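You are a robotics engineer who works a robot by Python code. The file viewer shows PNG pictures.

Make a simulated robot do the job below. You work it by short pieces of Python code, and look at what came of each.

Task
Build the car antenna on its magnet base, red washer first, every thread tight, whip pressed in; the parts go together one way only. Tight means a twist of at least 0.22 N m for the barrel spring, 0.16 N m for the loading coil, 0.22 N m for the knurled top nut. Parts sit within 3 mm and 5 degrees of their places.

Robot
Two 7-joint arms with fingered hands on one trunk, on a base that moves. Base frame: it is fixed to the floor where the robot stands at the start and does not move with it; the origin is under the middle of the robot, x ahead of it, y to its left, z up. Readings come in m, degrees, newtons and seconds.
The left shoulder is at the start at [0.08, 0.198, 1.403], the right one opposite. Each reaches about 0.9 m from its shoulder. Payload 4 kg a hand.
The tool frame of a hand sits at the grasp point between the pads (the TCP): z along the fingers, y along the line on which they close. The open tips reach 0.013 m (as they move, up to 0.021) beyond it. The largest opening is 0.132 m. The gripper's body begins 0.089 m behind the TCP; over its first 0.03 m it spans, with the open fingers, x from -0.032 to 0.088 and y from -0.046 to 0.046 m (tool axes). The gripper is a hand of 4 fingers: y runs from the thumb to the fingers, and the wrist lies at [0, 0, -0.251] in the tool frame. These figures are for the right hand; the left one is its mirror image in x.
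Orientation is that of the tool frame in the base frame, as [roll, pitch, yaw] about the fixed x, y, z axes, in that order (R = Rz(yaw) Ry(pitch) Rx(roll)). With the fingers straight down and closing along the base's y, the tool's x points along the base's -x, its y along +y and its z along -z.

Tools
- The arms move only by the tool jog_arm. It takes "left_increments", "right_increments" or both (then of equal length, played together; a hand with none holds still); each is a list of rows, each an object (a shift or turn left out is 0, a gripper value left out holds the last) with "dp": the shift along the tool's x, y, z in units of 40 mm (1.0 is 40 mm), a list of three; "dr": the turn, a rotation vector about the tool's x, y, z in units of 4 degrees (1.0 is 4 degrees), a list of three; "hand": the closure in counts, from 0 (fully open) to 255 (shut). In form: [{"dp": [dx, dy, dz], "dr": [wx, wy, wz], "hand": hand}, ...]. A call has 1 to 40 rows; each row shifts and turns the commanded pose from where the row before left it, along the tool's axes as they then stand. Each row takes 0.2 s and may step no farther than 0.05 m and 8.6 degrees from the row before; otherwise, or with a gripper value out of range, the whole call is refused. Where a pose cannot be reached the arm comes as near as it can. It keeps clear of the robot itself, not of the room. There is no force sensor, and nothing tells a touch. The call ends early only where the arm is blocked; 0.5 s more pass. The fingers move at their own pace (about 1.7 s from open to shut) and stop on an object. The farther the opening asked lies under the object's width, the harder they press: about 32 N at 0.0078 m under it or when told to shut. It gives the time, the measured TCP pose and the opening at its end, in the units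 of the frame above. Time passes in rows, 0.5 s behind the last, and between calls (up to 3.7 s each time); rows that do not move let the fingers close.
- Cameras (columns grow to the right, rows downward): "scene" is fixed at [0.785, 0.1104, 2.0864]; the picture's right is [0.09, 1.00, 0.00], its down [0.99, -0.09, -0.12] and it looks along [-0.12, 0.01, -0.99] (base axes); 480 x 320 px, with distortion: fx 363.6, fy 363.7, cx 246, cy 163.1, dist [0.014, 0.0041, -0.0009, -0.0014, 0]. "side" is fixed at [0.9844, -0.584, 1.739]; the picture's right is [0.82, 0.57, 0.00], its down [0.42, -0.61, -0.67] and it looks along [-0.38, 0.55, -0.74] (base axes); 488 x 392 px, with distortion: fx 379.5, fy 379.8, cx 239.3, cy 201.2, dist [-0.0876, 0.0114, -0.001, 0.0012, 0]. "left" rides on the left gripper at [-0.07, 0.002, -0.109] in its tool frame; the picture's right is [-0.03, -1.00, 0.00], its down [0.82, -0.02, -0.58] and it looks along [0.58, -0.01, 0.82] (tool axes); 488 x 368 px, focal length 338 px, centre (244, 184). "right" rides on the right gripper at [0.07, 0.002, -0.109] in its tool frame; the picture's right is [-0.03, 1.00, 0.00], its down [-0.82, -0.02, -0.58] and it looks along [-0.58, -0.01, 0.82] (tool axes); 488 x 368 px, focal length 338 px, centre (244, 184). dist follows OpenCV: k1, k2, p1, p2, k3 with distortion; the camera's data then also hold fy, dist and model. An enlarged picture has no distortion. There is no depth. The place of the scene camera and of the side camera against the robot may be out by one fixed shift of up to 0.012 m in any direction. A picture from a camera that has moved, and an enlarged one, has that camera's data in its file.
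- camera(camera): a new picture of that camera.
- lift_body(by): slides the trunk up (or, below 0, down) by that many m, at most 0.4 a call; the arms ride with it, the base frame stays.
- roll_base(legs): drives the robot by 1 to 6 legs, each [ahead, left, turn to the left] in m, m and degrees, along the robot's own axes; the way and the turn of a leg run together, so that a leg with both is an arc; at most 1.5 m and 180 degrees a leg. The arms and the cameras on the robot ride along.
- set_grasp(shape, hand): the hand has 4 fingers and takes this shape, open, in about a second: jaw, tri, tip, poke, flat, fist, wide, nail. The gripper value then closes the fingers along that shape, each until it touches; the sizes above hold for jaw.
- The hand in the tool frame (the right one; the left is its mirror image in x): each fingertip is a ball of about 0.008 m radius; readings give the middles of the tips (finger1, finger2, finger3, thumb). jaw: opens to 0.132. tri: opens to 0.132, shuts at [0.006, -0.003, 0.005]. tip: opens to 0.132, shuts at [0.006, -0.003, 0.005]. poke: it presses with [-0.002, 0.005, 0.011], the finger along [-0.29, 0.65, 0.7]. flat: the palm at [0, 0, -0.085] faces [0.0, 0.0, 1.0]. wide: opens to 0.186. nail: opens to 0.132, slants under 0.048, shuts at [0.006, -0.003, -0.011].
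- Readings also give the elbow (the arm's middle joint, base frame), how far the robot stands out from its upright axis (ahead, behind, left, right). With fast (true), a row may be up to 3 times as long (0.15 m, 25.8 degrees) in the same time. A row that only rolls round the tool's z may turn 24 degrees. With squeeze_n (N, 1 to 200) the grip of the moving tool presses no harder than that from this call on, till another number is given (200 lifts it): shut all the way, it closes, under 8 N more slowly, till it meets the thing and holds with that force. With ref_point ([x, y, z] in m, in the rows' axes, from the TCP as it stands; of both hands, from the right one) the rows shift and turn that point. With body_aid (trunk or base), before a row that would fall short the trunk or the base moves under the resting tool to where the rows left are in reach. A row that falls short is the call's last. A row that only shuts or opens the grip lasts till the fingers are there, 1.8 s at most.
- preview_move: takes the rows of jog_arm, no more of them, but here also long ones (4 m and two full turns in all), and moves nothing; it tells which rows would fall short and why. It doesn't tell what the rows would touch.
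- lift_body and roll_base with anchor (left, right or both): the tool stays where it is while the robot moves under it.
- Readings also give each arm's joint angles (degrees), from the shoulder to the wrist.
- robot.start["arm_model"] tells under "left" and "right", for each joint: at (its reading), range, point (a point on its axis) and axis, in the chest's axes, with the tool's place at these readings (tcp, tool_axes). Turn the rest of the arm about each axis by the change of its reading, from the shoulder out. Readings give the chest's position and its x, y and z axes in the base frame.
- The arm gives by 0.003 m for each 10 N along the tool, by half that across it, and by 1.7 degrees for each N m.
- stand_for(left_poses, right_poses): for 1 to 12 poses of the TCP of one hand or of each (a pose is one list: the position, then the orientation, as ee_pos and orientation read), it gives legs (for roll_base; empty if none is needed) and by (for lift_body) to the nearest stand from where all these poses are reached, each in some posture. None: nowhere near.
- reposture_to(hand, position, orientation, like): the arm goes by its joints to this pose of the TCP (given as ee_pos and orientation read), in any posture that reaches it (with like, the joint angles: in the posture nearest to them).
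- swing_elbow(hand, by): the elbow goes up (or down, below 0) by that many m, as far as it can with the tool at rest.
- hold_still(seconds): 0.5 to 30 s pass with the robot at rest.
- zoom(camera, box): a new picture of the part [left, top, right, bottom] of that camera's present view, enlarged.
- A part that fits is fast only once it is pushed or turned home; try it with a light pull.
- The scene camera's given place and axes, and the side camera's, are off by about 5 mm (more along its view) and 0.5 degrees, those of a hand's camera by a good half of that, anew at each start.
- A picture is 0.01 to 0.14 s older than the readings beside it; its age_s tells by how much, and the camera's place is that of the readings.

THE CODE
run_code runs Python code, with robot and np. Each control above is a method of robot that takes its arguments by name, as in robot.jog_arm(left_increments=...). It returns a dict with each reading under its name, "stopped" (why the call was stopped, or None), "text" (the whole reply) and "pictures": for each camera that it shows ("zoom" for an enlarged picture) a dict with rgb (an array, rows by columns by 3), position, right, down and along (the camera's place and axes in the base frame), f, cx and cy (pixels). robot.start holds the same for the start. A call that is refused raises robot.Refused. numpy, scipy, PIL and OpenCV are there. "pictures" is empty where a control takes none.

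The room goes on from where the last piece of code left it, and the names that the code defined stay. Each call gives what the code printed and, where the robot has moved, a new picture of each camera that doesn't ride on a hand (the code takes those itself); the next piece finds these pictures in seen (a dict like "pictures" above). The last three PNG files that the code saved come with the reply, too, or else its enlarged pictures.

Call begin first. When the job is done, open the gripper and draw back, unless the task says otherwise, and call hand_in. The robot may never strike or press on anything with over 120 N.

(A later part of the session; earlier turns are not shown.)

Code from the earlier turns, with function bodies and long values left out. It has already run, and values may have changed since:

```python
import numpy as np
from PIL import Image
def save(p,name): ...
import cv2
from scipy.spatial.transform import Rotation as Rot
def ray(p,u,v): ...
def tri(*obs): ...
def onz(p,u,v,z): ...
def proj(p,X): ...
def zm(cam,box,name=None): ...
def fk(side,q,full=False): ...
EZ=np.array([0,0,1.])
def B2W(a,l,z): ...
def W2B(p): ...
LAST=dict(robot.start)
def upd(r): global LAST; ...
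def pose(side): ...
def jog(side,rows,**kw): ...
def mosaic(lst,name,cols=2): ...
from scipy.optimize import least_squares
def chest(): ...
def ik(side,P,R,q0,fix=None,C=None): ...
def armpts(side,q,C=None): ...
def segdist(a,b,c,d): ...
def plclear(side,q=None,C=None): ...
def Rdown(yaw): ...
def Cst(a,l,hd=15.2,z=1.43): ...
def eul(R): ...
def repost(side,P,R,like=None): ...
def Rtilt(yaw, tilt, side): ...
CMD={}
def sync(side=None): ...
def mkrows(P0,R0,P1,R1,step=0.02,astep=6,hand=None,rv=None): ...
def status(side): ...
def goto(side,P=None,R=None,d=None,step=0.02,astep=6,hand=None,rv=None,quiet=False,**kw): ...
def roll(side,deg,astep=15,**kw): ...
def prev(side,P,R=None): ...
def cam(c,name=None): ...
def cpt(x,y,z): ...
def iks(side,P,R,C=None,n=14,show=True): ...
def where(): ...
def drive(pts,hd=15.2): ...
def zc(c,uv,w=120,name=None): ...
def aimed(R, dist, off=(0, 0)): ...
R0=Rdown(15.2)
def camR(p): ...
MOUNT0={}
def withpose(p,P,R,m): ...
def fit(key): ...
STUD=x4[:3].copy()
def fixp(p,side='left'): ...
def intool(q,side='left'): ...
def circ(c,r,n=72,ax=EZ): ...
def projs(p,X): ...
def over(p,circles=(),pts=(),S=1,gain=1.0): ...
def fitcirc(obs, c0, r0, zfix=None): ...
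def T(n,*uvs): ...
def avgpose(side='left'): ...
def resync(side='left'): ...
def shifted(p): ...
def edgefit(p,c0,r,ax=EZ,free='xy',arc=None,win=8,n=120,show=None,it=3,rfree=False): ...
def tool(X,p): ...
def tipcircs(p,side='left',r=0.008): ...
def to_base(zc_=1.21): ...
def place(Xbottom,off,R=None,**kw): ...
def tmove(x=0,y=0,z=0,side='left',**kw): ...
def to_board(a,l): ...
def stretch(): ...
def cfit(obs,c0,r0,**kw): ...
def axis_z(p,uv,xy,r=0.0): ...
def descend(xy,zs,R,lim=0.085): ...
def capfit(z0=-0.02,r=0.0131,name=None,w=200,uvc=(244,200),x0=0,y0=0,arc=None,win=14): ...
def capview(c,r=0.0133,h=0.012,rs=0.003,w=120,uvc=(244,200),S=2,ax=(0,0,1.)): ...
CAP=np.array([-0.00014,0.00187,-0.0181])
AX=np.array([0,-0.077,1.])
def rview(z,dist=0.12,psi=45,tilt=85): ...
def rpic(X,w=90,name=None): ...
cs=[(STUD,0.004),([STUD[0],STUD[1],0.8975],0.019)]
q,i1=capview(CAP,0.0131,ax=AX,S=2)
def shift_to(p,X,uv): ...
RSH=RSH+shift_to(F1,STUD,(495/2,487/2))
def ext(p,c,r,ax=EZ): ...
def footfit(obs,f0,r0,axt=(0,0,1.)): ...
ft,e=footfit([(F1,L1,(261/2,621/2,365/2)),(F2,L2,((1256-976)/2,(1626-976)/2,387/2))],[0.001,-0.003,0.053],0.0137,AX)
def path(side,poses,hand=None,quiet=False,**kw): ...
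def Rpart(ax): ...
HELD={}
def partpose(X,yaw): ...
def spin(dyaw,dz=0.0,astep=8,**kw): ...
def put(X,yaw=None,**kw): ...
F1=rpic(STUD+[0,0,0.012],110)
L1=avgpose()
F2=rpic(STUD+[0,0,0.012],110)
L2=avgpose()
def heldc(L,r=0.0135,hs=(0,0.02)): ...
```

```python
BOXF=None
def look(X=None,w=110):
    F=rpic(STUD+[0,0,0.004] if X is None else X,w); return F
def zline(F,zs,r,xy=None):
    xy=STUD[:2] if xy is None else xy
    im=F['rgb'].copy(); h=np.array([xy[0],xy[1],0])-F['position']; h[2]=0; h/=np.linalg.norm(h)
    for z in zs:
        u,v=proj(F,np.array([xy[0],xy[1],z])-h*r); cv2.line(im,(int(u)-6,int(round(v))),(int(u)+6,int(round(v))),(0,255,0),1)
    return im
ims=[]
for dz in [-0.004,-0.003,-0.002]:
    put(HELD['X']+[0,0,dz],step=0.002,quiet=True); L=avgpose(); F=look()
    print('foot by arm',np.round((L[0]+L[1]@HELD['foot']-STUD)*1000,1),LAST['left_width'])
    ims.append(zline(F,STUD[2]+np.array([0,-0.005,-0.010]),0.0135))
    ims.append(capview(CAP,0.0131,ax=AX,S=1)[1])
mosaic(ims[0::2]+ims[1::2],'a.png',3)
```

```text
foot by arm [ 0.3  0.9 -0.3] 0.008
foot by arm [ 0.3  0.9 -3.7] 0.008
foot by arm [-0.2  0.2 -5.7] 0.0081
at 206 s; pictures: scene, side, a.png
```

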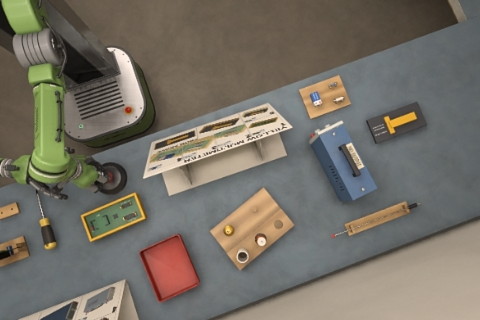

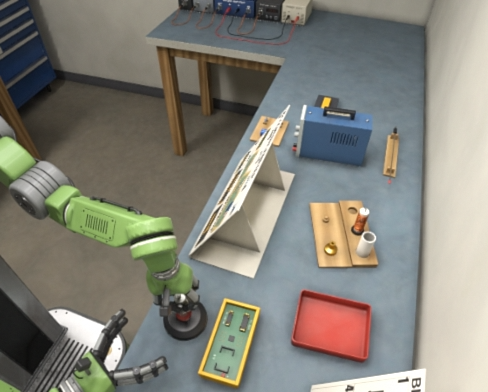

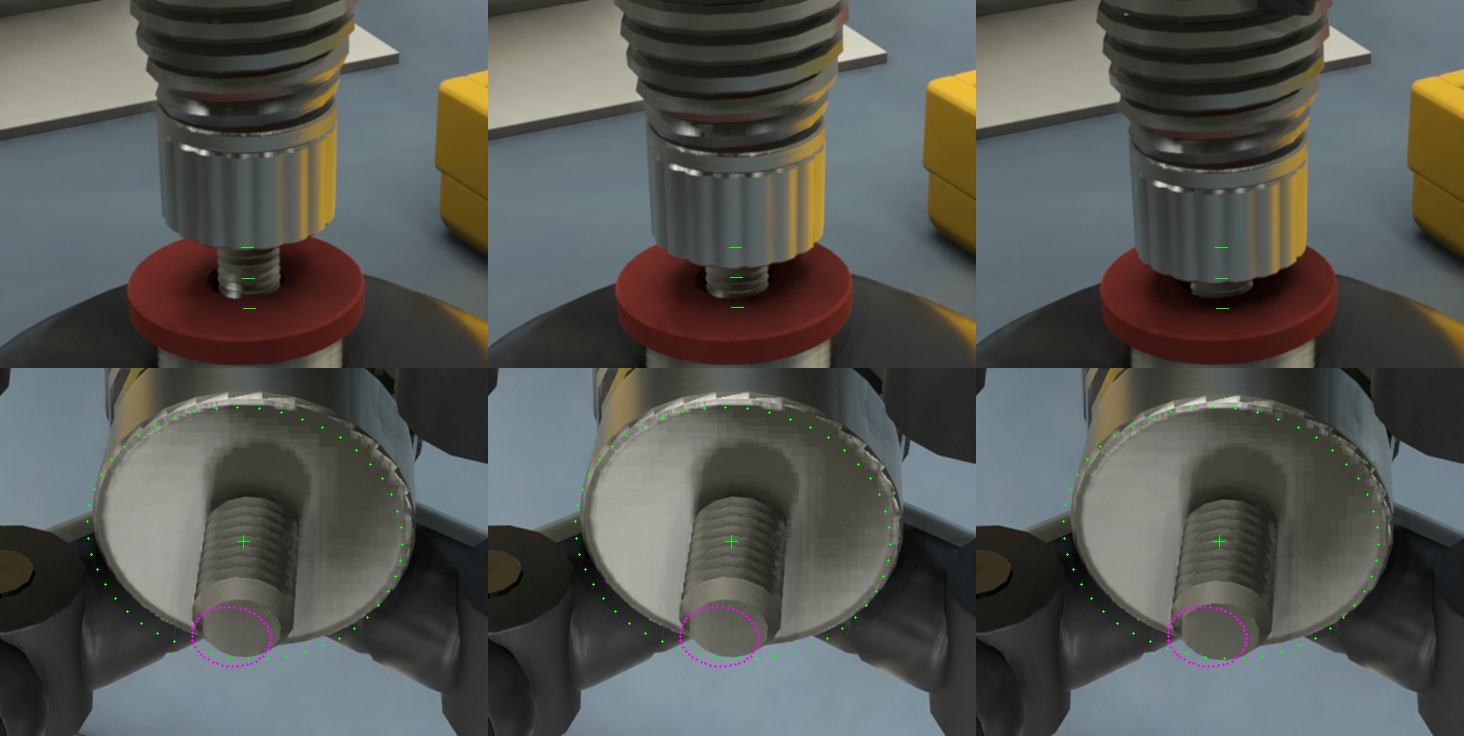

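```python
def footz(F,r=0.0135,xy=None,z0=None,span=0.008):
    """height of the lowest front edge of the bright foot, from the strongest edge along the front line"""
    xy=STUD[:2] if xy is None else xy
    h=np.array([xy[0],xy[1],0])-F['position']; h[2]=0; h/=np.linalg.norm(h); s=np.cross(EZ,h)
    zs=np.arange(z0-span,z0+span,0.00005); im=cv2.GaussianBlur(F['rgb'].astype(np.float32),(0,0),0.8); from scipy.ndimage import map_coordinates
    G=0
    for a in np.radians(np.arange(-60,61,4)):
        X=np.c_[np.full(len(zs),xy[0]),np.full(len(zs),xy[1]),zs]-h*r*np.cos(a)+s*r*np.sin(a); uv=projs(F,X)
        v=np.array([map_coordinates(im[...,c],[uv[:,1],uv[:,0]],order=1,mode='nearest') for c in range(3)])
        G=G+np.linalg.norm(np.gradient(v,axis=1),axis=0)
    G=np.convolve(G,np.ones(5)/5,'same'); return zs[G.argmax()]
z0=footz(F,z0=STUD[2]-0.005,span=0.003); print((z0-STUD[2])*1000)
put(HELD['X']+[0,0,-0.0012],step=0.002); F=look(); z1=footz(F,z0=z0,span=0.003); print((z1-STUD[2])*1000)
mosaic([zline(F,[z1],0.0135),capview(CAP,0.0131,ax=AX,S=1)[1],rpic(STUD-[0,0,0.03],170)['rgb']],'a.png',3)
```

```text
-5.70000000000026
left t 206.7 P [ 0.6396 -0.3322  0.9598] B [ 0.5301 -0.4883  0.9598] ori [175.8, -1.9, 124.9] err mm [-0.3 -0.2  0.1] deg [-0.07 -0.27 -0.18] w 0.0081 q [-8.7, 9.1, 38.1, 55.3, 133.0, 123.9, 165.0] plc 0.197 chest z 1.4321
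-5.7000000000005935
at 207 s; pictures: scene, side, a.png
```

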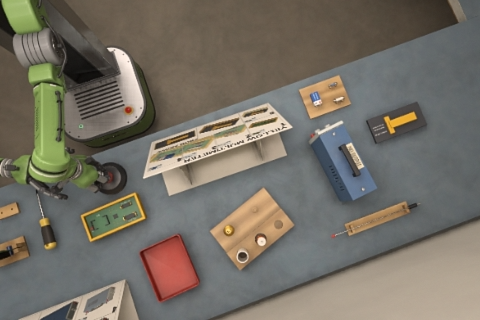

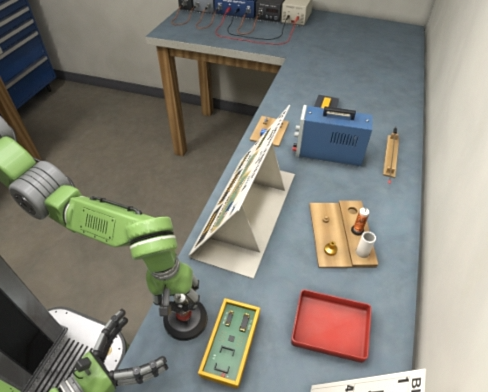

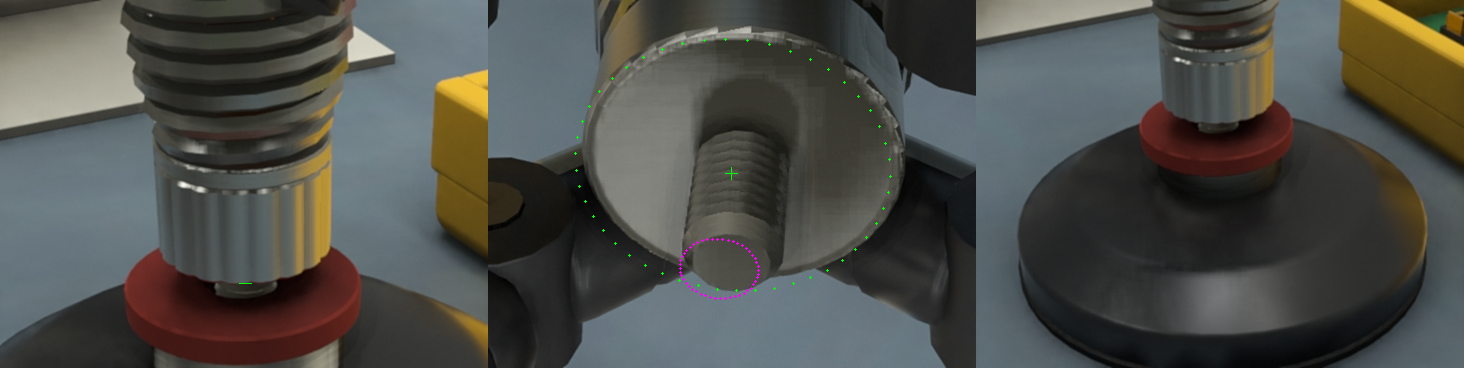

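```python
WTOP=np.array([STUD[0],STUD[1],0.8995])
def wpic(w=110,dz=0.006):
    """right-hand picture, registered on the red washer"""
    F=rpic(WTOP+[0,0,dz],w); im=F['rgb'].astype(int)
    m=((im[...,0]>1.5*im[...,1])&(im[...,0]>1.5*im[...,2])&(im[...,0]>30)).astype(np.uint8)
    n,lab,st,_=cv2.connectedComponentsWithStats(m); k=1+st[1:,4].argmax(); m=lab==k
    ys,xs=np.where(m); ul,ur=np.sort(xs)[10],np.sort(xs)[-10]; uc=(ul+ur)/2
    vb=np.mean([ys[xs==x].max() for x in range(int(uc)-15,int(uc)+15)])
    a=ext(F,WTOP-[0,0,0.004],0.019)
    F['cx']+=uc-(a[0]+a[1])/2; F['cy']+=vb-a[2]; F['reg']=(uc,vb,ur-ul,a[1]-a[0]); return F
def gap(z0,show=True):
    F=wpic(); z=footz(F,z0=z0,span=0.003); print('gap mm',round((z-WTOP[2])*1000,2),np.round(F['reg'],1)); return z,F
zf,Fa=gap(STUD[2]-0.0057); Ba=rpic(STUD-[0,0,0.035],150)
spin(-90,-0.0004)
zf,Fb=gap(zf); Bb=rpic(STUD-[0,0,0.035],150)
mosaic([zline(Fa,[zf],0.0135),zline(Fb,[zf],0.0135),capview(CAP,0.0131,ax=AX,S=1)[1],np.clip(Ba['rgb']*2.5,0,255).astype(np.uint8),np.clip(Bb['rgb']*2.5,0,255).astype(np.uint8)],'a.png',3)
```

```text
gap mm 6.7 [242. 302. 236. 234.]
left t 209.5 P [ 0.6421 -0.3315  0.9591] B [ 0.5327 -0.4883  0.9591] ori [175.9, -2.0, 35.1] err mm [ 0.5  0.9 -0.2] deg [-0.13  0.05  0.02] w 0.0081 q [-5.5, 5.0, 48.4, 46.4, 142.8, 118.3, 76.5] plc 0.179 chest z 1.432
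gap mm 6.3 [241. 303. 236. 234.]
at 209 s; pictures: scene, side, a.png
```

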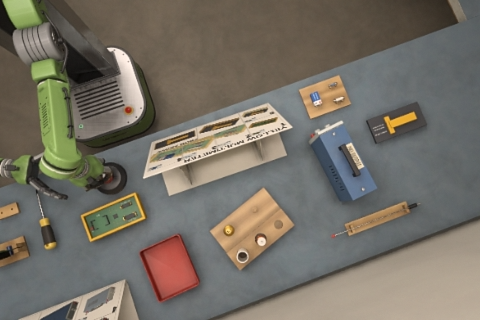

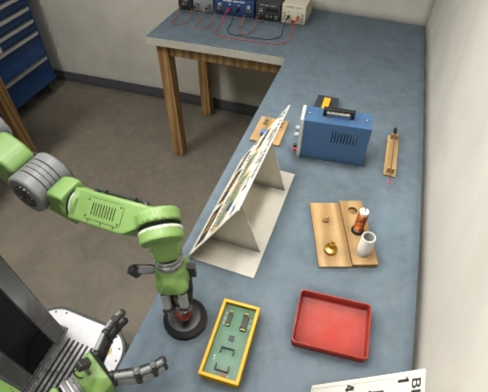

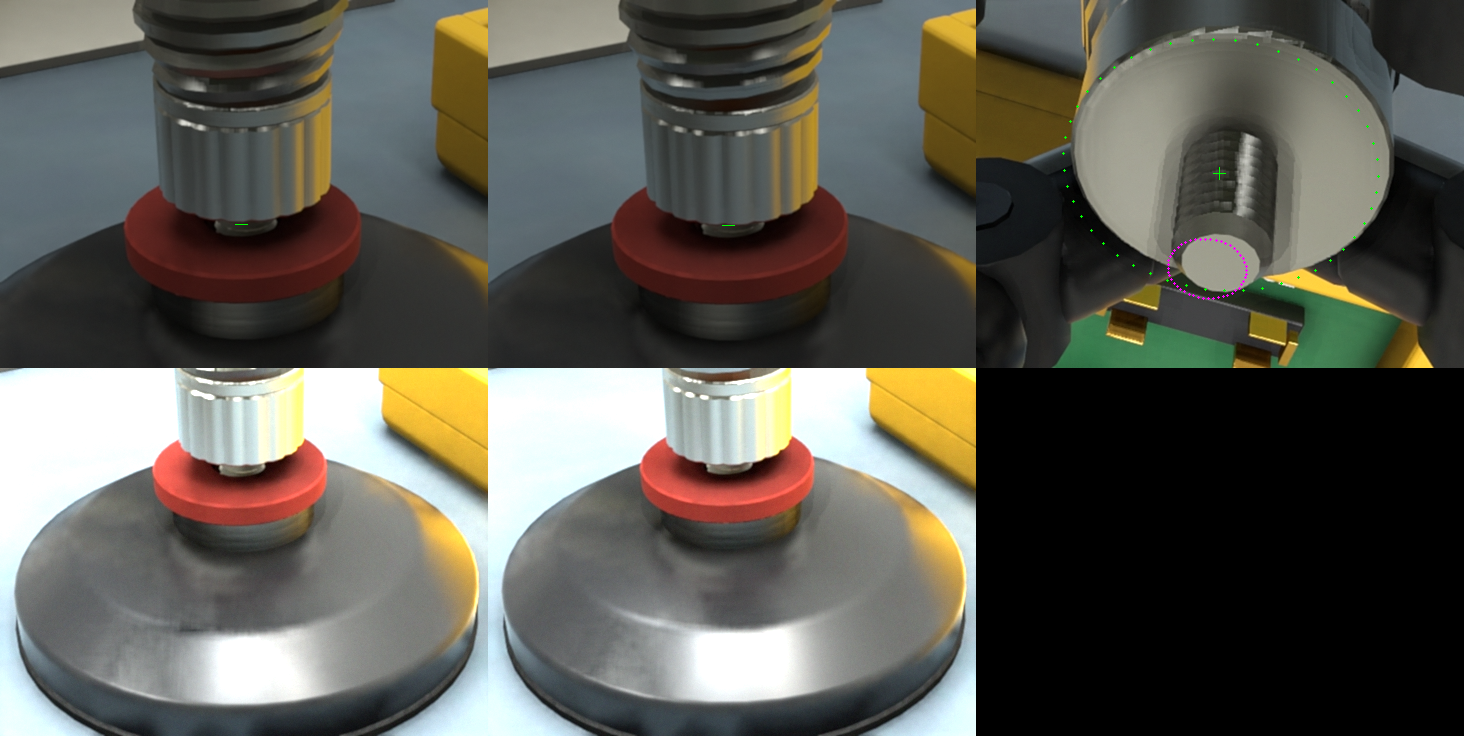

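```python
def rim():
    F=rpic(np.array([STUD[0],STUD[1],0.866])-0.05*np.array([np.cos(np.radians(80)),np.sin(np.radians(80)),0]),82)
    return np.clip(F['rgb'].astype(float)*3,0,255).astype(np.uint8)
r0=rim()
spin(-115,-0.0005); zf,Fb=gap(zf-0.0005); r1=rim()
spin(-120,-0.0005); zf,Fc=gap(zf-0.0005); r2=rim()
mosaic([zline(Fb,[zf],0.0135),zline(Fc,[zf],0.0135),capview(CAP,0.0131,ax=AX,S=1)[1],r0,r1,r2],'a.png',3)
```

```text
left t 212.8 P [ 0.6414 -0.3334  0.9594] B [ 0.5315 -0.4899  0.9594] ori [175.6, -1.8, -80.1] err mm [0.6 0.9 0.6] deg [ 0.24  0.43 -0.19] w 0.008 q [-6.1, 12.7, 55.9, 22.3, 142.9, 116.9, -37.7] plc 0.176 chest z 1.4334
gap mm 5.65 [244.  304.  236.  234.8]
left t 216.1 P [ 0.6396 -0.3309  0.9587] B [ 0.5305 -0.487   0.9587] ori [175.8, -2.1, 160.1] err mm [0.2 1.7 0.4] deg [ 0.17 -0.08  0.02] w 0.0079 q [-9.3, 5.2, 68.6, 15.5, 140.4, 108.5, -150.0] plc 0.198 chest z 1.4292
gap mm 5.25 [246.5 303.4 237.  235.2]
at 216 s; pictures: scene, side, a.png
```

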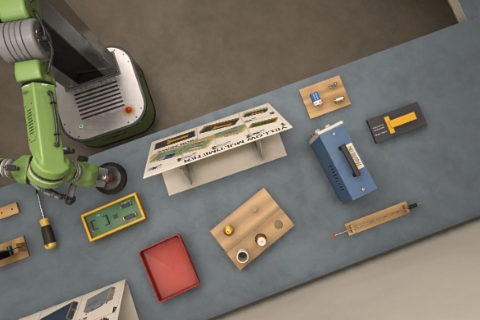

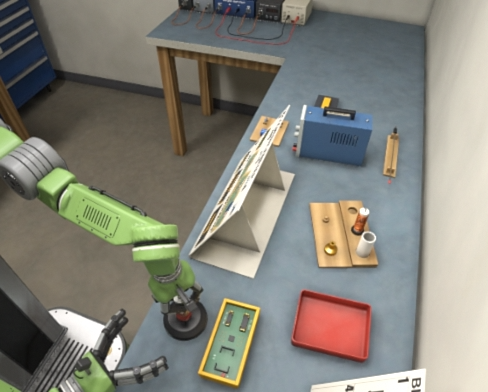

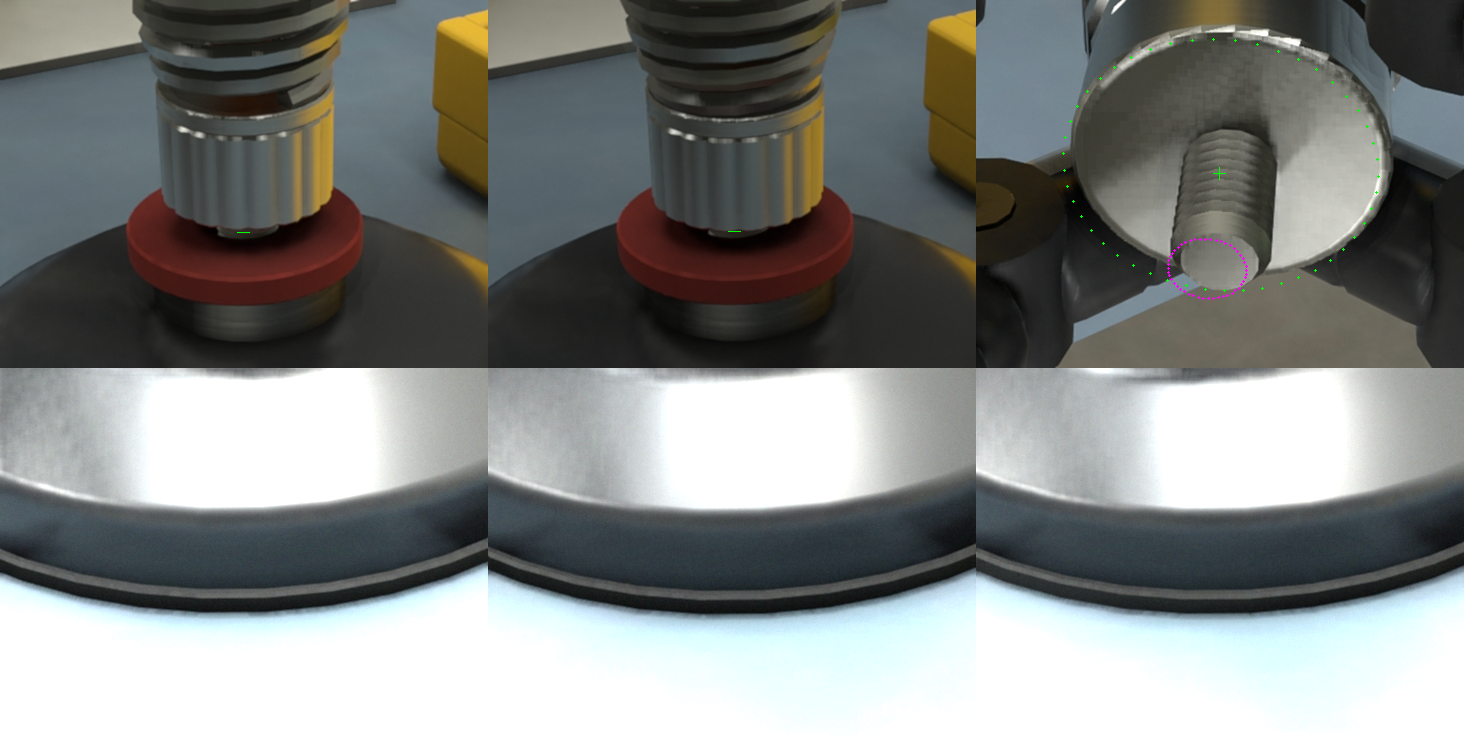

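```python
jog('left',[{'hand':150}]); jog('left',[{}])
zf,Fa=gap(zf)
resync(); AXY=STUD[:2].copy()
YAW=-200
goto('left',[AXY[0],AXY[1],0.962],Rdown(YAW),step=0.005)
V=[]
for k in range(3):
    roll('left',-107,astep=20,quiet=True); YAW+=107
    V.append(fixp(zc('left',(244,200),130)))
status('left')
capz=zf+0.071
cs=[([AXY[0],AXY[1],capz],0.0133),([AXY[0],AXY[1],capz+0.012],0.003)]
mosaic([over(v,cs,[],1,1.2) for v in V]+[Fa['rgb'],rpic(STUD+[0,0,0.01],220)['rgb']],'a.png',3)
```

```text
gap mm 5.2 [247.  303.  236.  234.8]
left t 218.3 P [ 0.6394 -0.3323  0.9614] B [ 0.5299 -0.4883  0.9614] ori [-179.9, 0.2, 160.0] err mm [-1.2  0.8 -0.6] deg [-0.16 -0.15 -0.  ] w 0.0549 q [-6.9, 5.0, 69.0, 16.0, 145.0, 109.2, -152.6] plc 0.185 chest z 1.4286
left t 223.9 P [ 0.6407 -0.3331  0.9617] B [ 0.531  -0.4894  0.9617] ori [179.8, 0.0, 121.1] err mm [ 0.1 -0.  -0.3] deg [ 0.1  -0.17  0.1 ] w 0.0549 q [-7.0, 14.0, 31.8, 57.5, 133.2, 129.5, 157.0] plc 0.186 chest z 1.4323
at 224 s; pictures: scene, side, a.png
```

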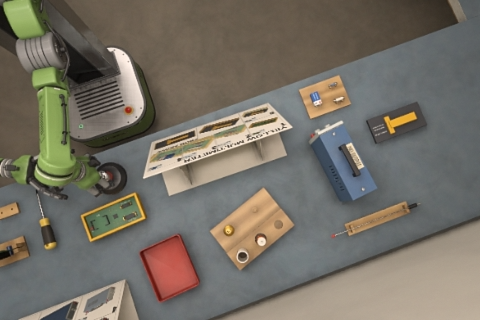

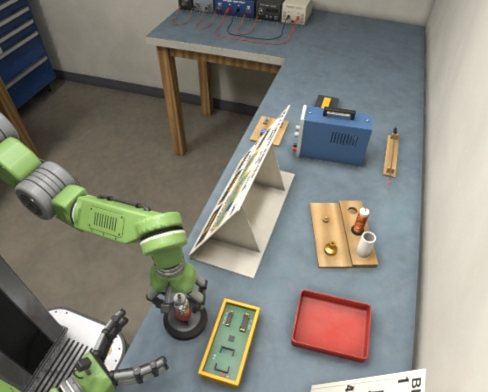

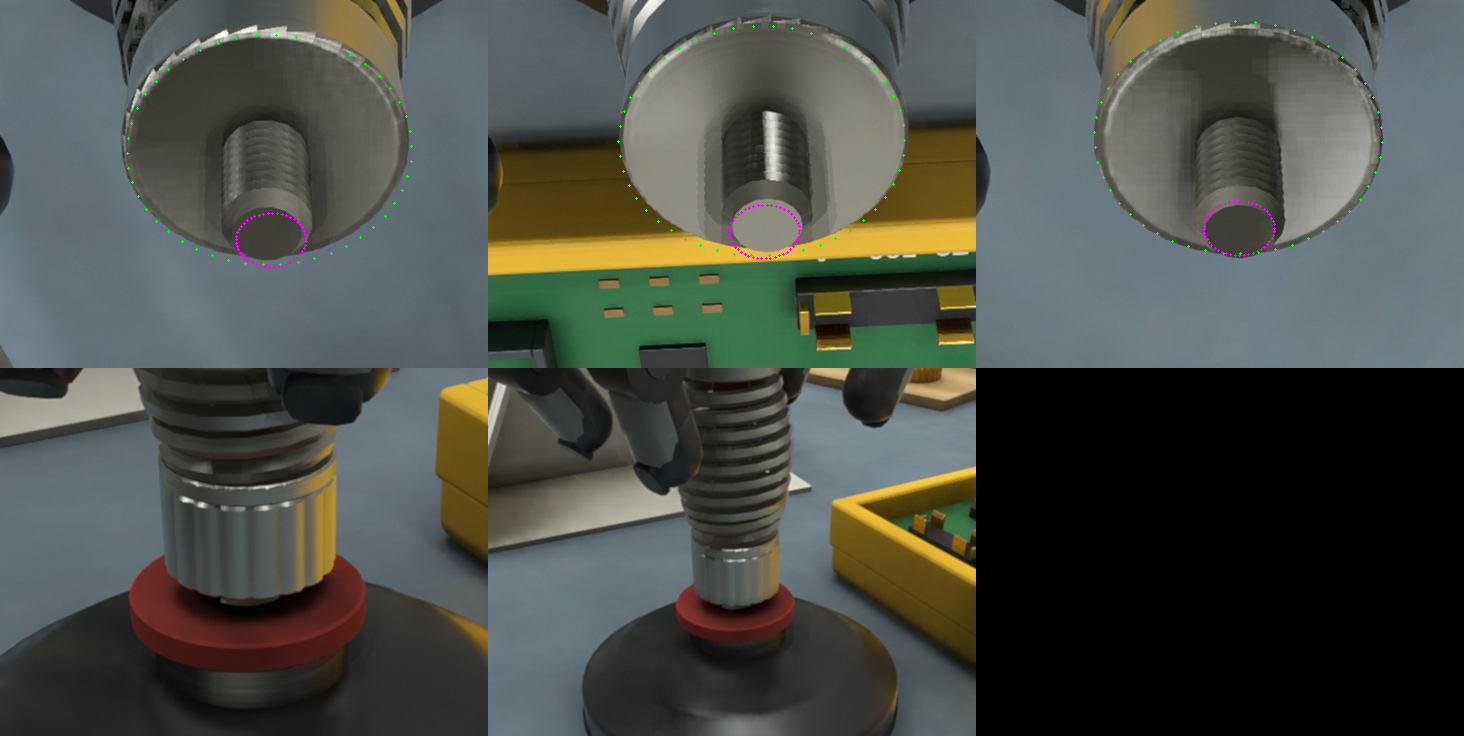

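```python
def stroke(zt,deg=320,pitch=0.0015,sq=12,astep=15,openh=150,back=True,settle=2):
    """hand open at the wound-back roll: go to height zt on the axis, grip, turn clockwise, let go, wind back"""
    global YAW
    resync(); ok=goto('left',[AXY[0],AXY[1],zt],Rdown(YAW),step=0.006,quiet=True)
    if not ok: return False
    jog('left',[{'hand':255}]+[{}]*settle,squeeze_n=sq); w=LAST['left_width']
    ok=goto('left',d=[0,0,-pitch*deg/360],rv=np.radians([0,0,deg]),astep=astep,quiet=True)
    if not ok: return False
    YAW-=deg; print('grip',w,LAST['left_width'],'q7',LAST['left_joint angles'][6],'P',LAST['left_ee_pos'],'ori',LAST['left_orientation'],'cmd yaw',(YAW+180)%360-180)
    if back: unwind(deg,openh)
    return True
def unwind(deg,openh=150):
    global YAW
    jog('left',[{'hand':openh}]); roll('left',-deg,astep=22,quiet=True); YAW+=deg
stroke(zf+0.043,back=False)
zf,Fa=gap(zf-0.0013); i1=zc('left',(244,190),260)['rgb']
unwind(320); i2=fixp(zc('left',(244,220),130))
mosaic([zline(Fa,[zf],0.0135),i1,over(i2,[([AXY[0],AXY[1],zf+0.0705],0.0133)])],'a.png',3)
```

```text
grip 0.0072 0.0057 q7 -151.4 P [0.6433, -0.3332, 0.945] ori [179.8, 0.0, 160.4] cmd yaw 161
gap mm 3.85 [241.  311.  236.  235.9]
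at 237 s; pictures: scene, side, a.png
```

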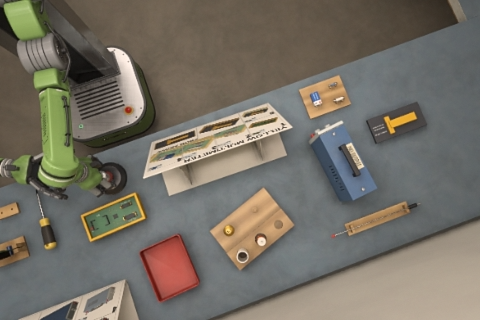

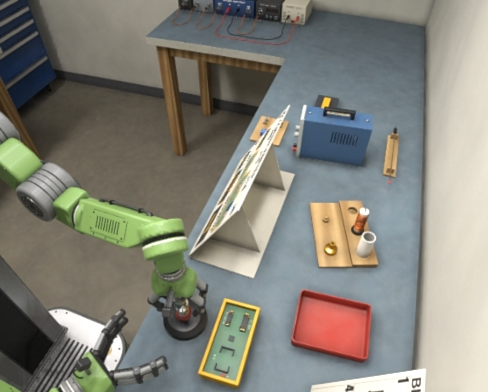

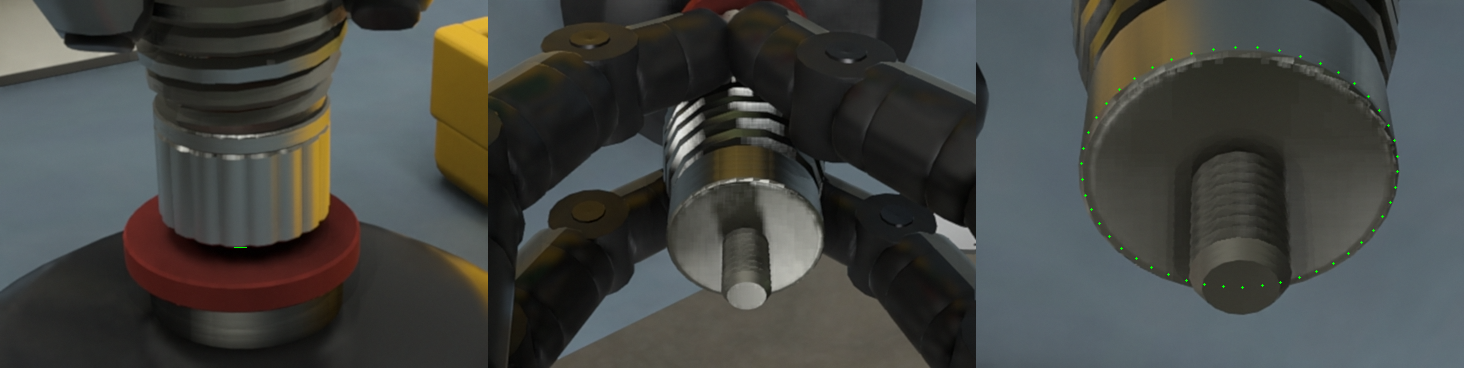

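```python
ims=[]
for k in range(2):
    stroke(zf+0.0445,back=False,sq=8); print(LAST['left_fingertips'])
    zf,Fa=gap(zf-0.0013); ims.append(zline(Fa,[zf],0.0135)); ims.append(zc('left',(244,160),260)['rgb'])
    unwind(320)
i2=fixp(zc('left',(244,220),130)); ims.append(over(i2,[([AXY[0],AXY[1],zf+0.0705],0.0133)]))
mosaic(ims,'a.png',3); status('left'); status('right')
```

```text
grip 0.0109 0.0106 q7 -151.4 P [0.6398, -0.3314, 0.9461] ori [179.9, -0.2, 160.6] cmd yaw 161
[[-0.0177, 0.0119, 0.0052], [0.0179, 0.013, 0.0045], [0.0183, -0.0134, 0.0053], [-0.0188, -0.0119, 0.0036]]
gap mm 2.6 [237.5 311.7 237.  235.5]
grip 0.0127 0.0103 q7 -151.0 P [0.6425, -0.3317, 0.9447] ori [179.7, -0.4, 160.7] cmd yaw 161
[[-0.0178, 0.0098, 0.0044], [0.0172, 0.013, 0.0042], [0.017, -0.0139, 0.005], [-0.0196, -0.0098, 0.0047]]
gap mm 1.25 [238.  311.9 236.  235.7]
left t 263.3 P [ 0.6431 -0.3327  0.9443] B [ 0.5334 -0.4897  0.9443] ori [-179.5, -0.3, 120.8] err mm [ 2.5  0.4 -1. ] deg [ 0.    0.58 -0.2 ] w 0.0553 q [-7.1, 16.2, 27.7, 56.6, 135.4, 125.9, 158.9] plc 0.184 chest z 1.4319
right t 263.3 P [ 0.6193 -0.4489  0.9342] B [ 0.4799 -0.5956  0.9342] ori [178.3, -85.2, 81.8] err mm [-0.5  2.3 -0.8] deg [ 0.17 -0.18  0.11] w 0.1315 q [0.0, -5.8, 26.8, 43.2, 118.5, -77.6, -4.5] plc 0.513 chest z 1.4319
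at 263 s; pictures: scene, side, a.png
```

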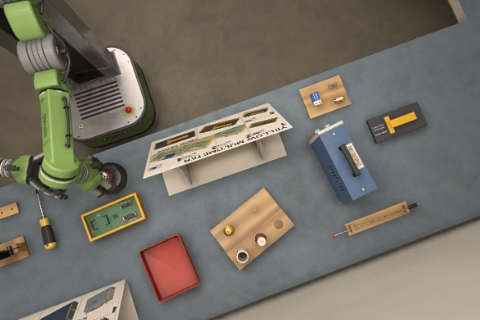

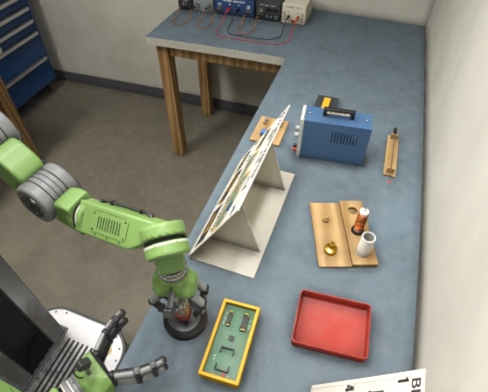

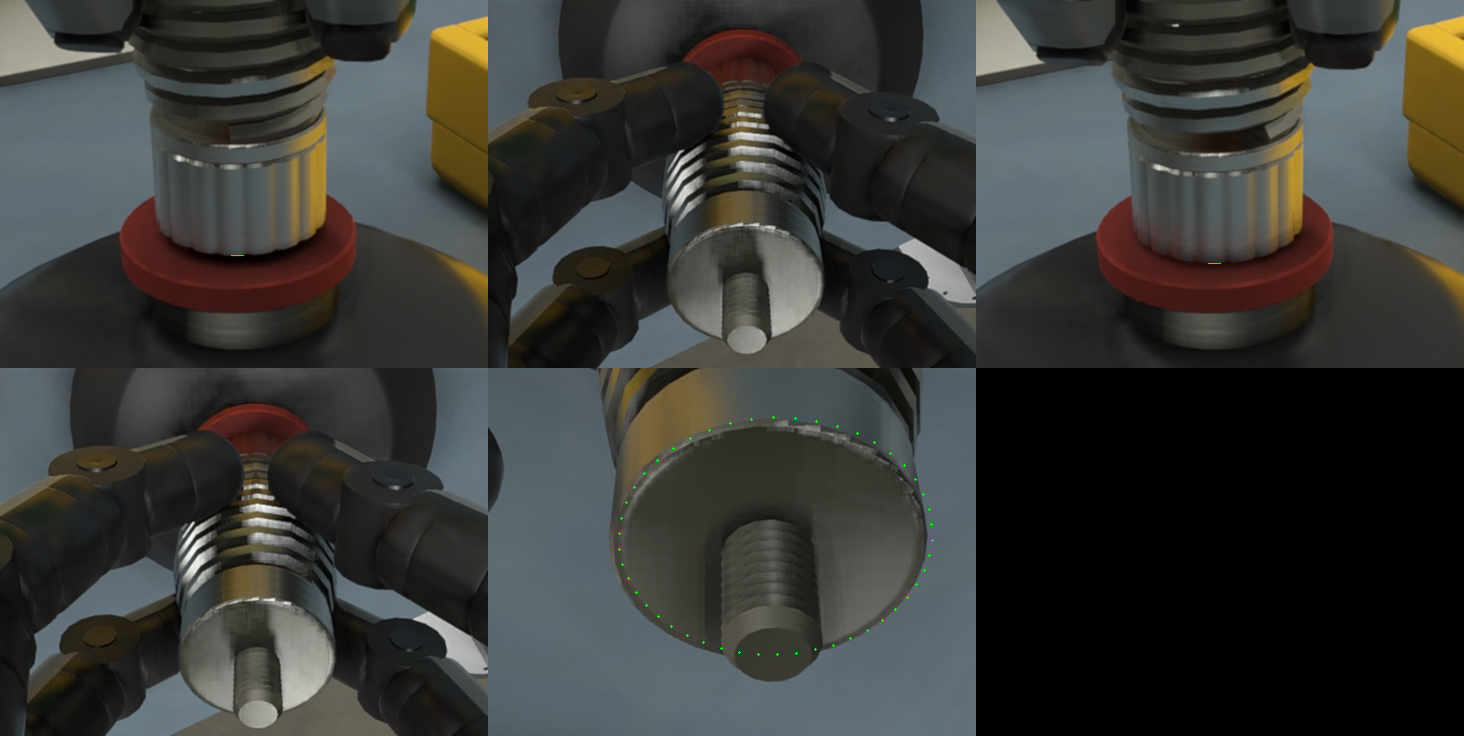

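```python
stroke(zf+0.0445,deg=220,back=False,sq=8)
zf,Fa=gap(zf-0.0009); F6=wpic(82,0.002)
unwind(170); print(YAW)
resync(); goto('left',[AXY[0],AXY[1],zf+0.0445],Rdown(YAW),step=0.006)
i2=fixp(zc('left',(244,220),130))
mosaic([zline(Fa,[zf],0.0135),F6['rgb'],over(i2,[([AXY[0],AXY[1],zf+0.0705],0.0133)]),cam('left')['rgb']],'a.png',2)
```

```text
grip 0.0115 0.01 q7 -53.4 P [0.6393, -0.3328, 0.9426] ori [-179.6, 0.5, -98.8] cmd yaw -99
gap mm 0.5 [244.5 309.9 235.  235.8]
71
left t 274.2 P [ 0.6408 -0.3324  0.9444] B [ 0.5312 -0.4888  0.9444] ori [179.8, 0.1, 70.9] err mm [ 0.2  0.7 -0.1] deg [-0.16 -0.16 -0.1 ] w 0.0545 q [-6.9, 13.4, 32.4, 54.3, 136.7, 124.3, 109.8] plc 0.184 chest z 1.4319
at 274 s; pictures: scene, side, a.png
```

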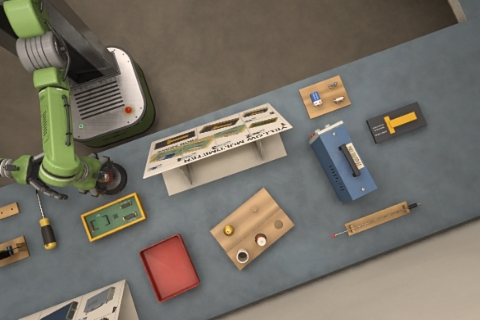

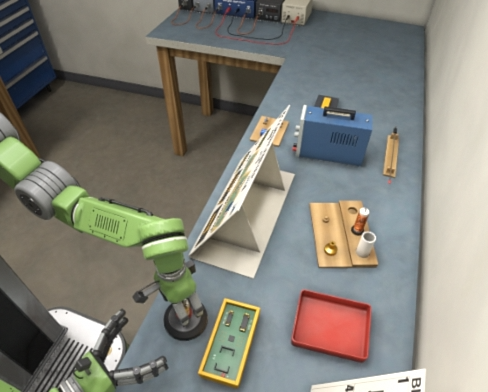

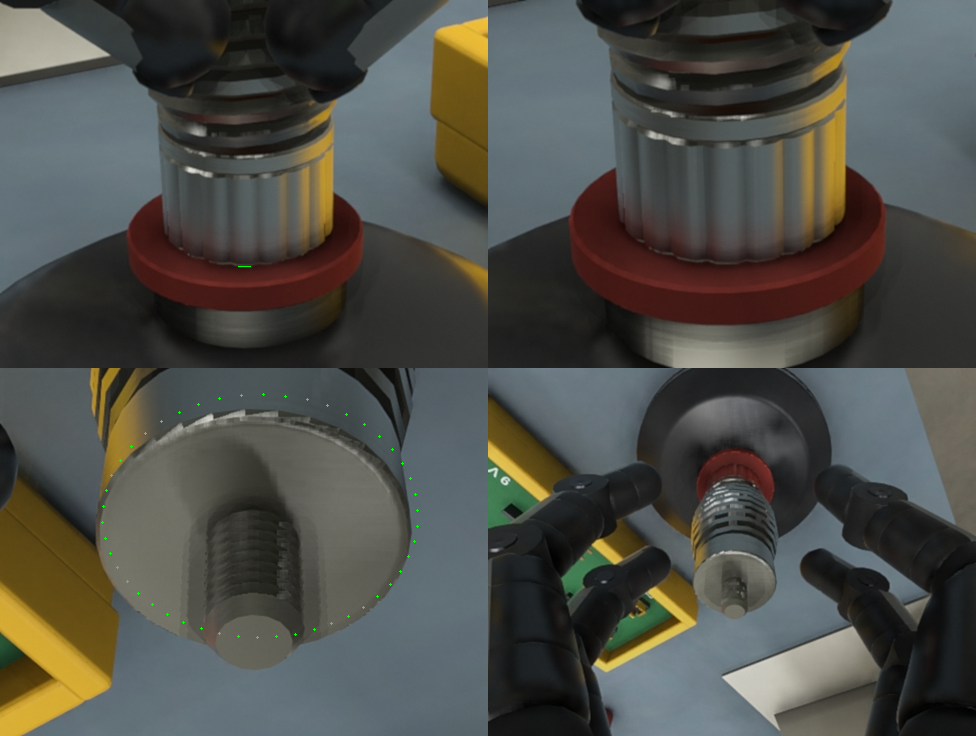

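```python
pl=fixp(cam('left'))
c,r_,e,n=edgefit(pl,[AXY[0],AXY[1],0.874],0.053,arc=[(-40,10),(170,220)],win=6,rfree=True); print('rim from left',c,r_,e,n)
c2,r2,e,n=edgefit(i2,[AXY[0]+0.0005,AXY[1]+0.001,zf+0.0705],0.0133,arc=(-20,200),win=14); print('cap',c2,e)
F=wpic(190,-0.015)
cs=[([AXY[0],AXY[1],z],r) for z,r in[(0.860,0.054),(0.874,0.053),(0.884,0.04),(0.887,0.016)]]
Image.fromarray(over(F,cs,[],3,2.0)).save('a.png')
```

```text
rim from left [ 0.6412 -0.334   0.874 ] 0.052616967941223315 0.28158116593996496 34
cap [ 0.6416 -0.3316  0.9705] 0.7230636819699965
at 274 s; pictures: a.png
```

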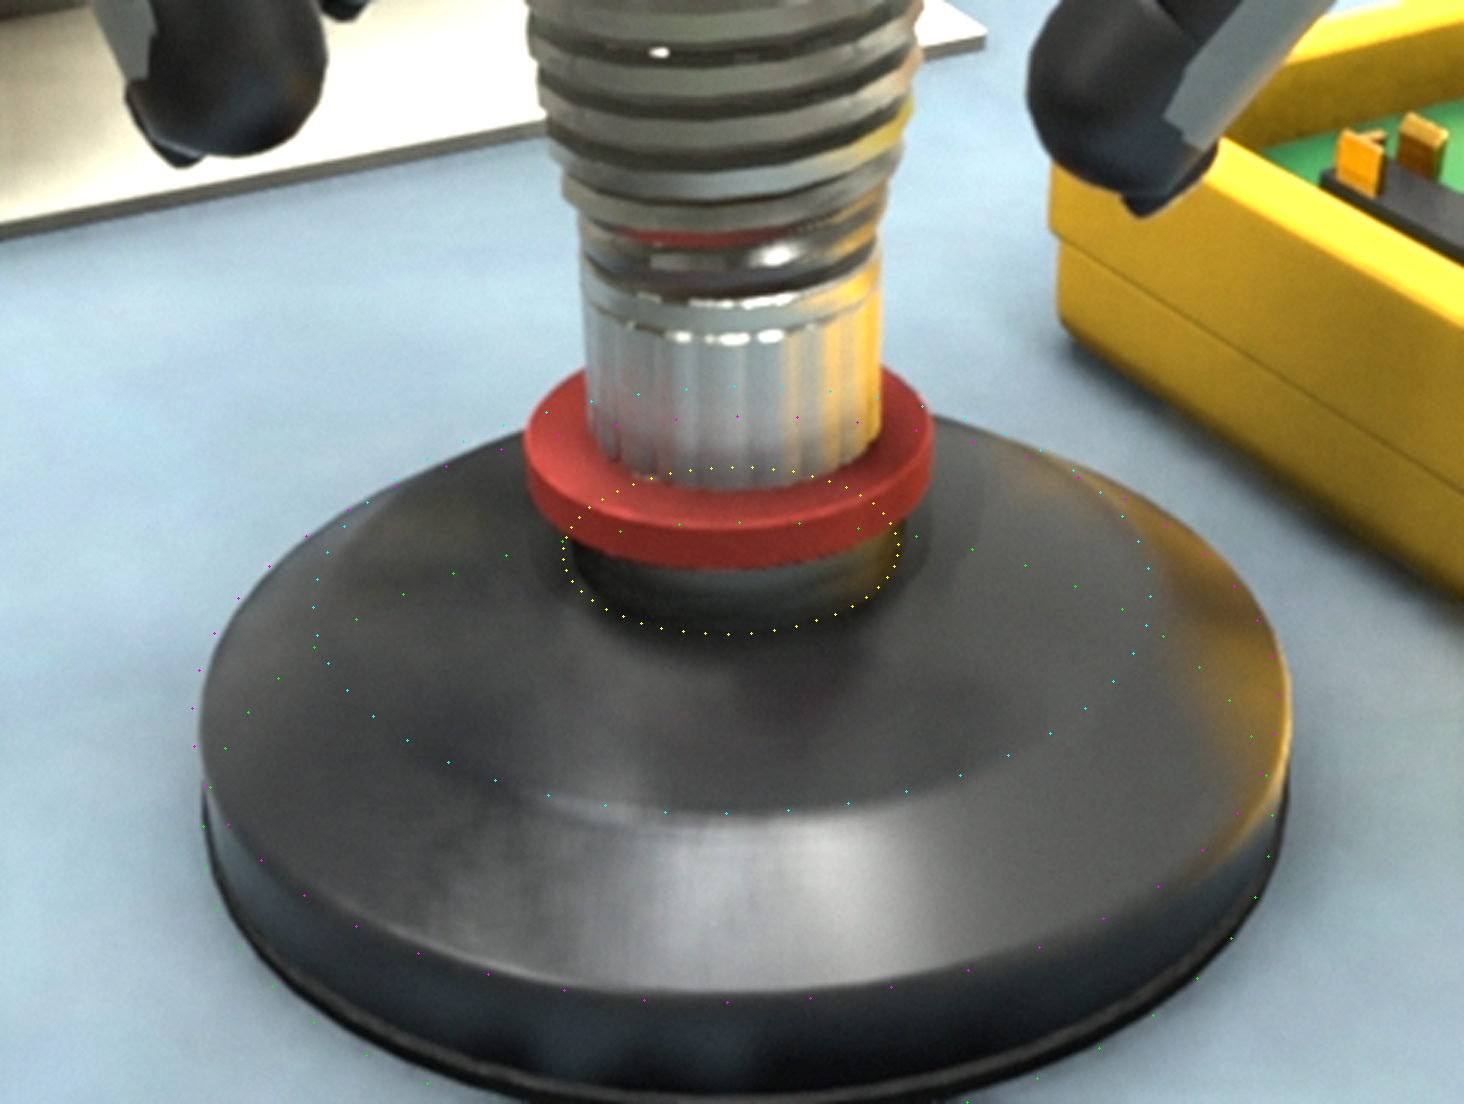

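```python
from scipy.ndimage import map_coordinates
def unwrap(F,xy,r,z0,z1,a=70,na=281,nz=60):
    h=np.array([xy[0],xy[1],0])-F['position']; h[2]=0; h/=np.linalg.norm(h); s=np.cross(h,EZ)
    A,Z=np.meshgrid(np.radians(np.linspace(-a,a,na)),np.linspace(z1,z0,nz))
    X=np.array([xy[0],xy[1],0])+Z[...,None]*EZ-np.cos(A)[...,None]*h*r+np.sin(A)[...,None]*s*r
    uv=projs(F,X.reshape(-1,3))
    return np.stack([map_coordinates(F['rgb'][...,c].astype(float),[uv[:,1],uv[:,0]],order=1,mode='nearest').reshape(A.shape) for c in range(3)],-1).astype(np.uint8)
def yaws():
    p=cam('left'); R=camR(p)@MOUNT0['left'][1].T; y1=np.degrees(np.arctan2(R[1,0],R[0,0])); Rt=pose('left')[1]; y2=np.degrees(np.arctan2(Rt[1,0],Rt[0,0]))
    return y1,y2,p
LOG=[]
def logstep(tag=''):
    y1,y2,p=yaws(); F=wpic(82,0.008); Lz=zc('left',(244,170),240)
    w=lambda x:(x+180)%360-180
    LOG.append(dict(yaw=YAW,lag=(w(y1-YAW),w(y2-YAW)),F=F,p=p,Lz=Lz,tips=LAST['left_fingertips'],q=LAST['left_joint angles'],w=LAST['left_width']))
    print(tag,YAW,'lag',np.round(LOG[-1]['lag'],2),'w',LAST['left_width'],'q',LAST['left_joint angles'])
def turn(d,dz=None):
    global YAW
    ok=goto('left',d=[0,0,-0.0015*d/360 if dz is None else dz],rv=np.radians([0,0,d]),astep=5,quiet=True); YAW-=d; return ok
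jog('left',[{'hand':255}]+[{}]*2,squeeze_n=12); logstep()
for k in range(5):
    turn(10); logstep()
def strip(L,z0=0.898,z1=0.922,r=0.0135,xy=None):
    return np.vstack([np.vstack([unwrap(l['F'],STUD[:2] if xy is None else xy,r,z0,z1,nz=100,na=561),np.zeros((3,561,3),np.uint8)]) for l in L])
Image.fromarray(strip(LOG)).save('a.png')
mosaic([l['Lz']['rgb'] for l in LOG],'b.png',3)
```

```text
71 lag [-0.14 -0.2 ] w 0.0064 q [-7.0, 13.4, 32.4, 54.3, 136.8, 124.3, 109.9]
 61 lag [0.12 0.1 ] w 0.0058 q [-7.0, 12.3, 36.1, 50.6, 137.5, 122.9, 101.1]
 51 lag [0.05 0.1 ] w 0.005 q [-7.0, 11.8, 37.0, 50.1, 137.9, 122.3, 91.3]
 41 lag [0.3 0.3] w 0.004 q [-7.0, 11.6, 37.9, 49.0, 138.1, 122.0, 81.7]
 31 lag [0.41 0.5 ] w 0.0038 q [-7.0, 11.3, 38.7, 48.2, 138.4, 121.5, 72.2]
 21 lag [0.31 0.5 ] w 0.0035 q [-6.9, 11.2, 39.6, 47.0, 138.8, 121.2, 62.2]
at 281 s; pictures: scene, side, a.png, b.png
```

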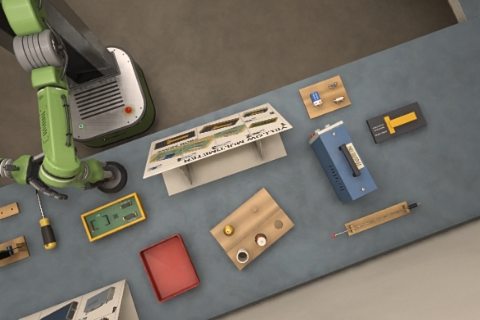

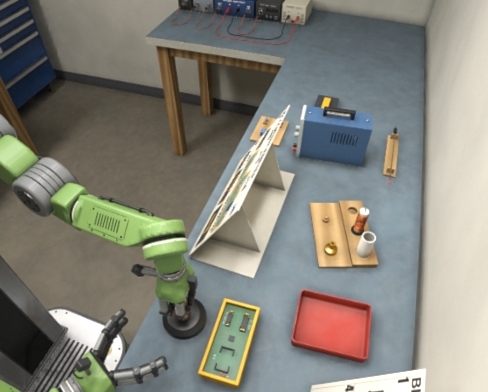

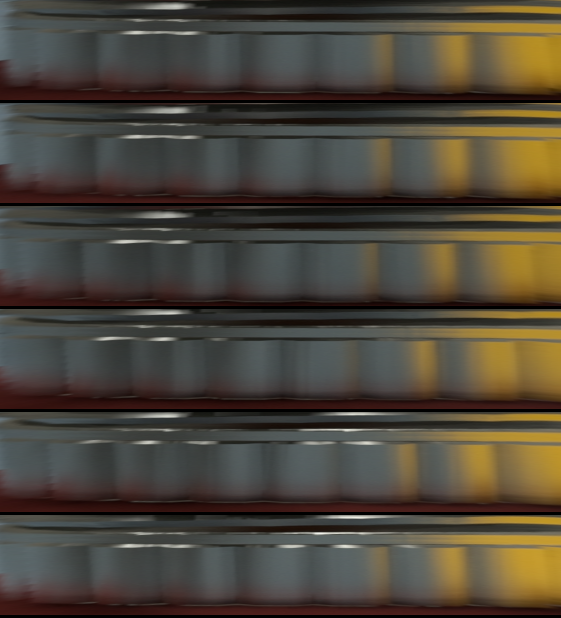

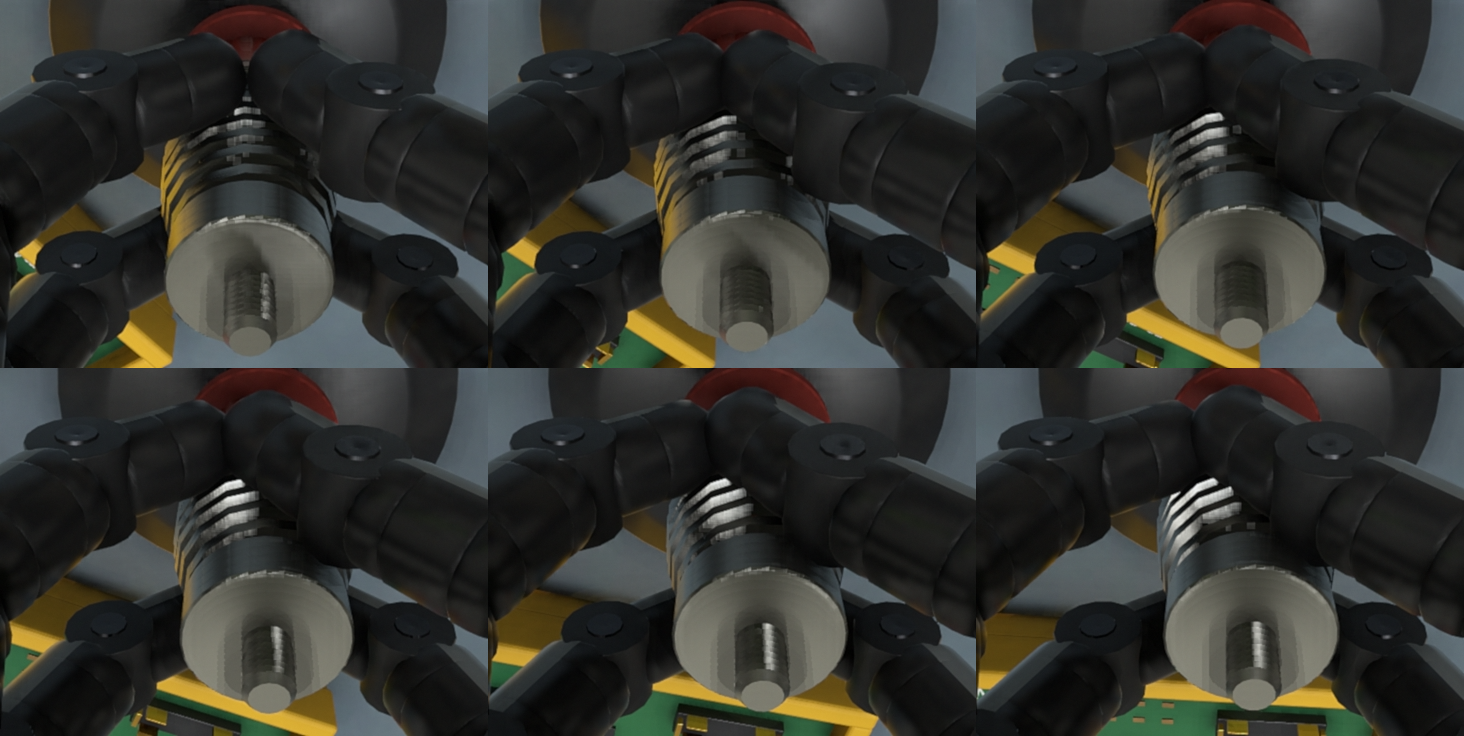

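```python
def enh(a):
    g=a.astype(np.float32).mean(2); g=g-cv2.GaussianBlur(g,(0,0),sigmaX=25,sigmaY=0.1); g=cv2.GaussianBlur(g,(0,0),sigmaX=1,sigmaY=4)
    return np.dstack([np.clip(128+g*25,0,255).astype(np.uint8)]*3)
rows=[]
for l in LOG:
    a=unwrap(l['F'],STUD[:2],0.019,0.8958,0.8990,na=561,nz=40); rows+= [enh(a),np.zeros((3,561,3),np.uint8)]
Image.fromarray(np.vstack(rows)).save('a.png')
mosaic([np.clip(l['F']['rgb']*1.8,0,255).astype(np.uint8) for l in LOG],'b.png',3)
for l in LOG: print(l['tips'],np.round(l['F']['reg'],1))
F=wpic(82,-0.008); Image.fromarray(cv2.resize(np.clip(F['rgb']*2.5,0,255).astype(np.uint8),None,fx=2,fy=2)).save('c.png')
```

```text
[[-0.0177, 0.0093, 0.0035], [0.0183, 0.0153, 0.0047], [0.0181, -0.0132, 0.0054], [-0.0184, -0.0064, 0.0047]] [244.5 367.  315.  316.2]
[[-0.0177, 0.0093, 0.0035], [0.0184, 0.0121, 0.0043], [0.0179, -0.0135, 0.0047], [-0.0195, -0.0031, 0.0026]] [244.  367.  316.  315.9]
[[-0.0177, 0.0093, 0.0035], [0.0182, 0.0099, 0.0047], [0.018, -0.0126, 0.0056], [-0.0211, -0.0019, 0.0029]] [232.5 367.  317.  315.3]
[[-0.0181, 0.0113, 0.0053], [0.0184, 0.0091, 0.0032], [0.018, -0.0126, 0.0056], [-0.0212, -0.0007, 0.0019]] [231.  362.  316.  312.5]
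[[-0.0181, 0.0113, 0.0053], [0.018, 0.0068, 0.0019], [0.0182, -0.0118, 0.0047], [-0.0219, -0.0009, 0.0027]] [224.  360.  316.  312.7]
[[-0.0181, 0.0113, 0.0053], [0.0181, 0.0063, 0.0013], [0.0182, -0.0118, 0.0047], [-0.0221, -0.0001, 0.0011]] [217.5 356.  315.  312.7]
at 281 s; pictures: a.png, b.png, c.png
```

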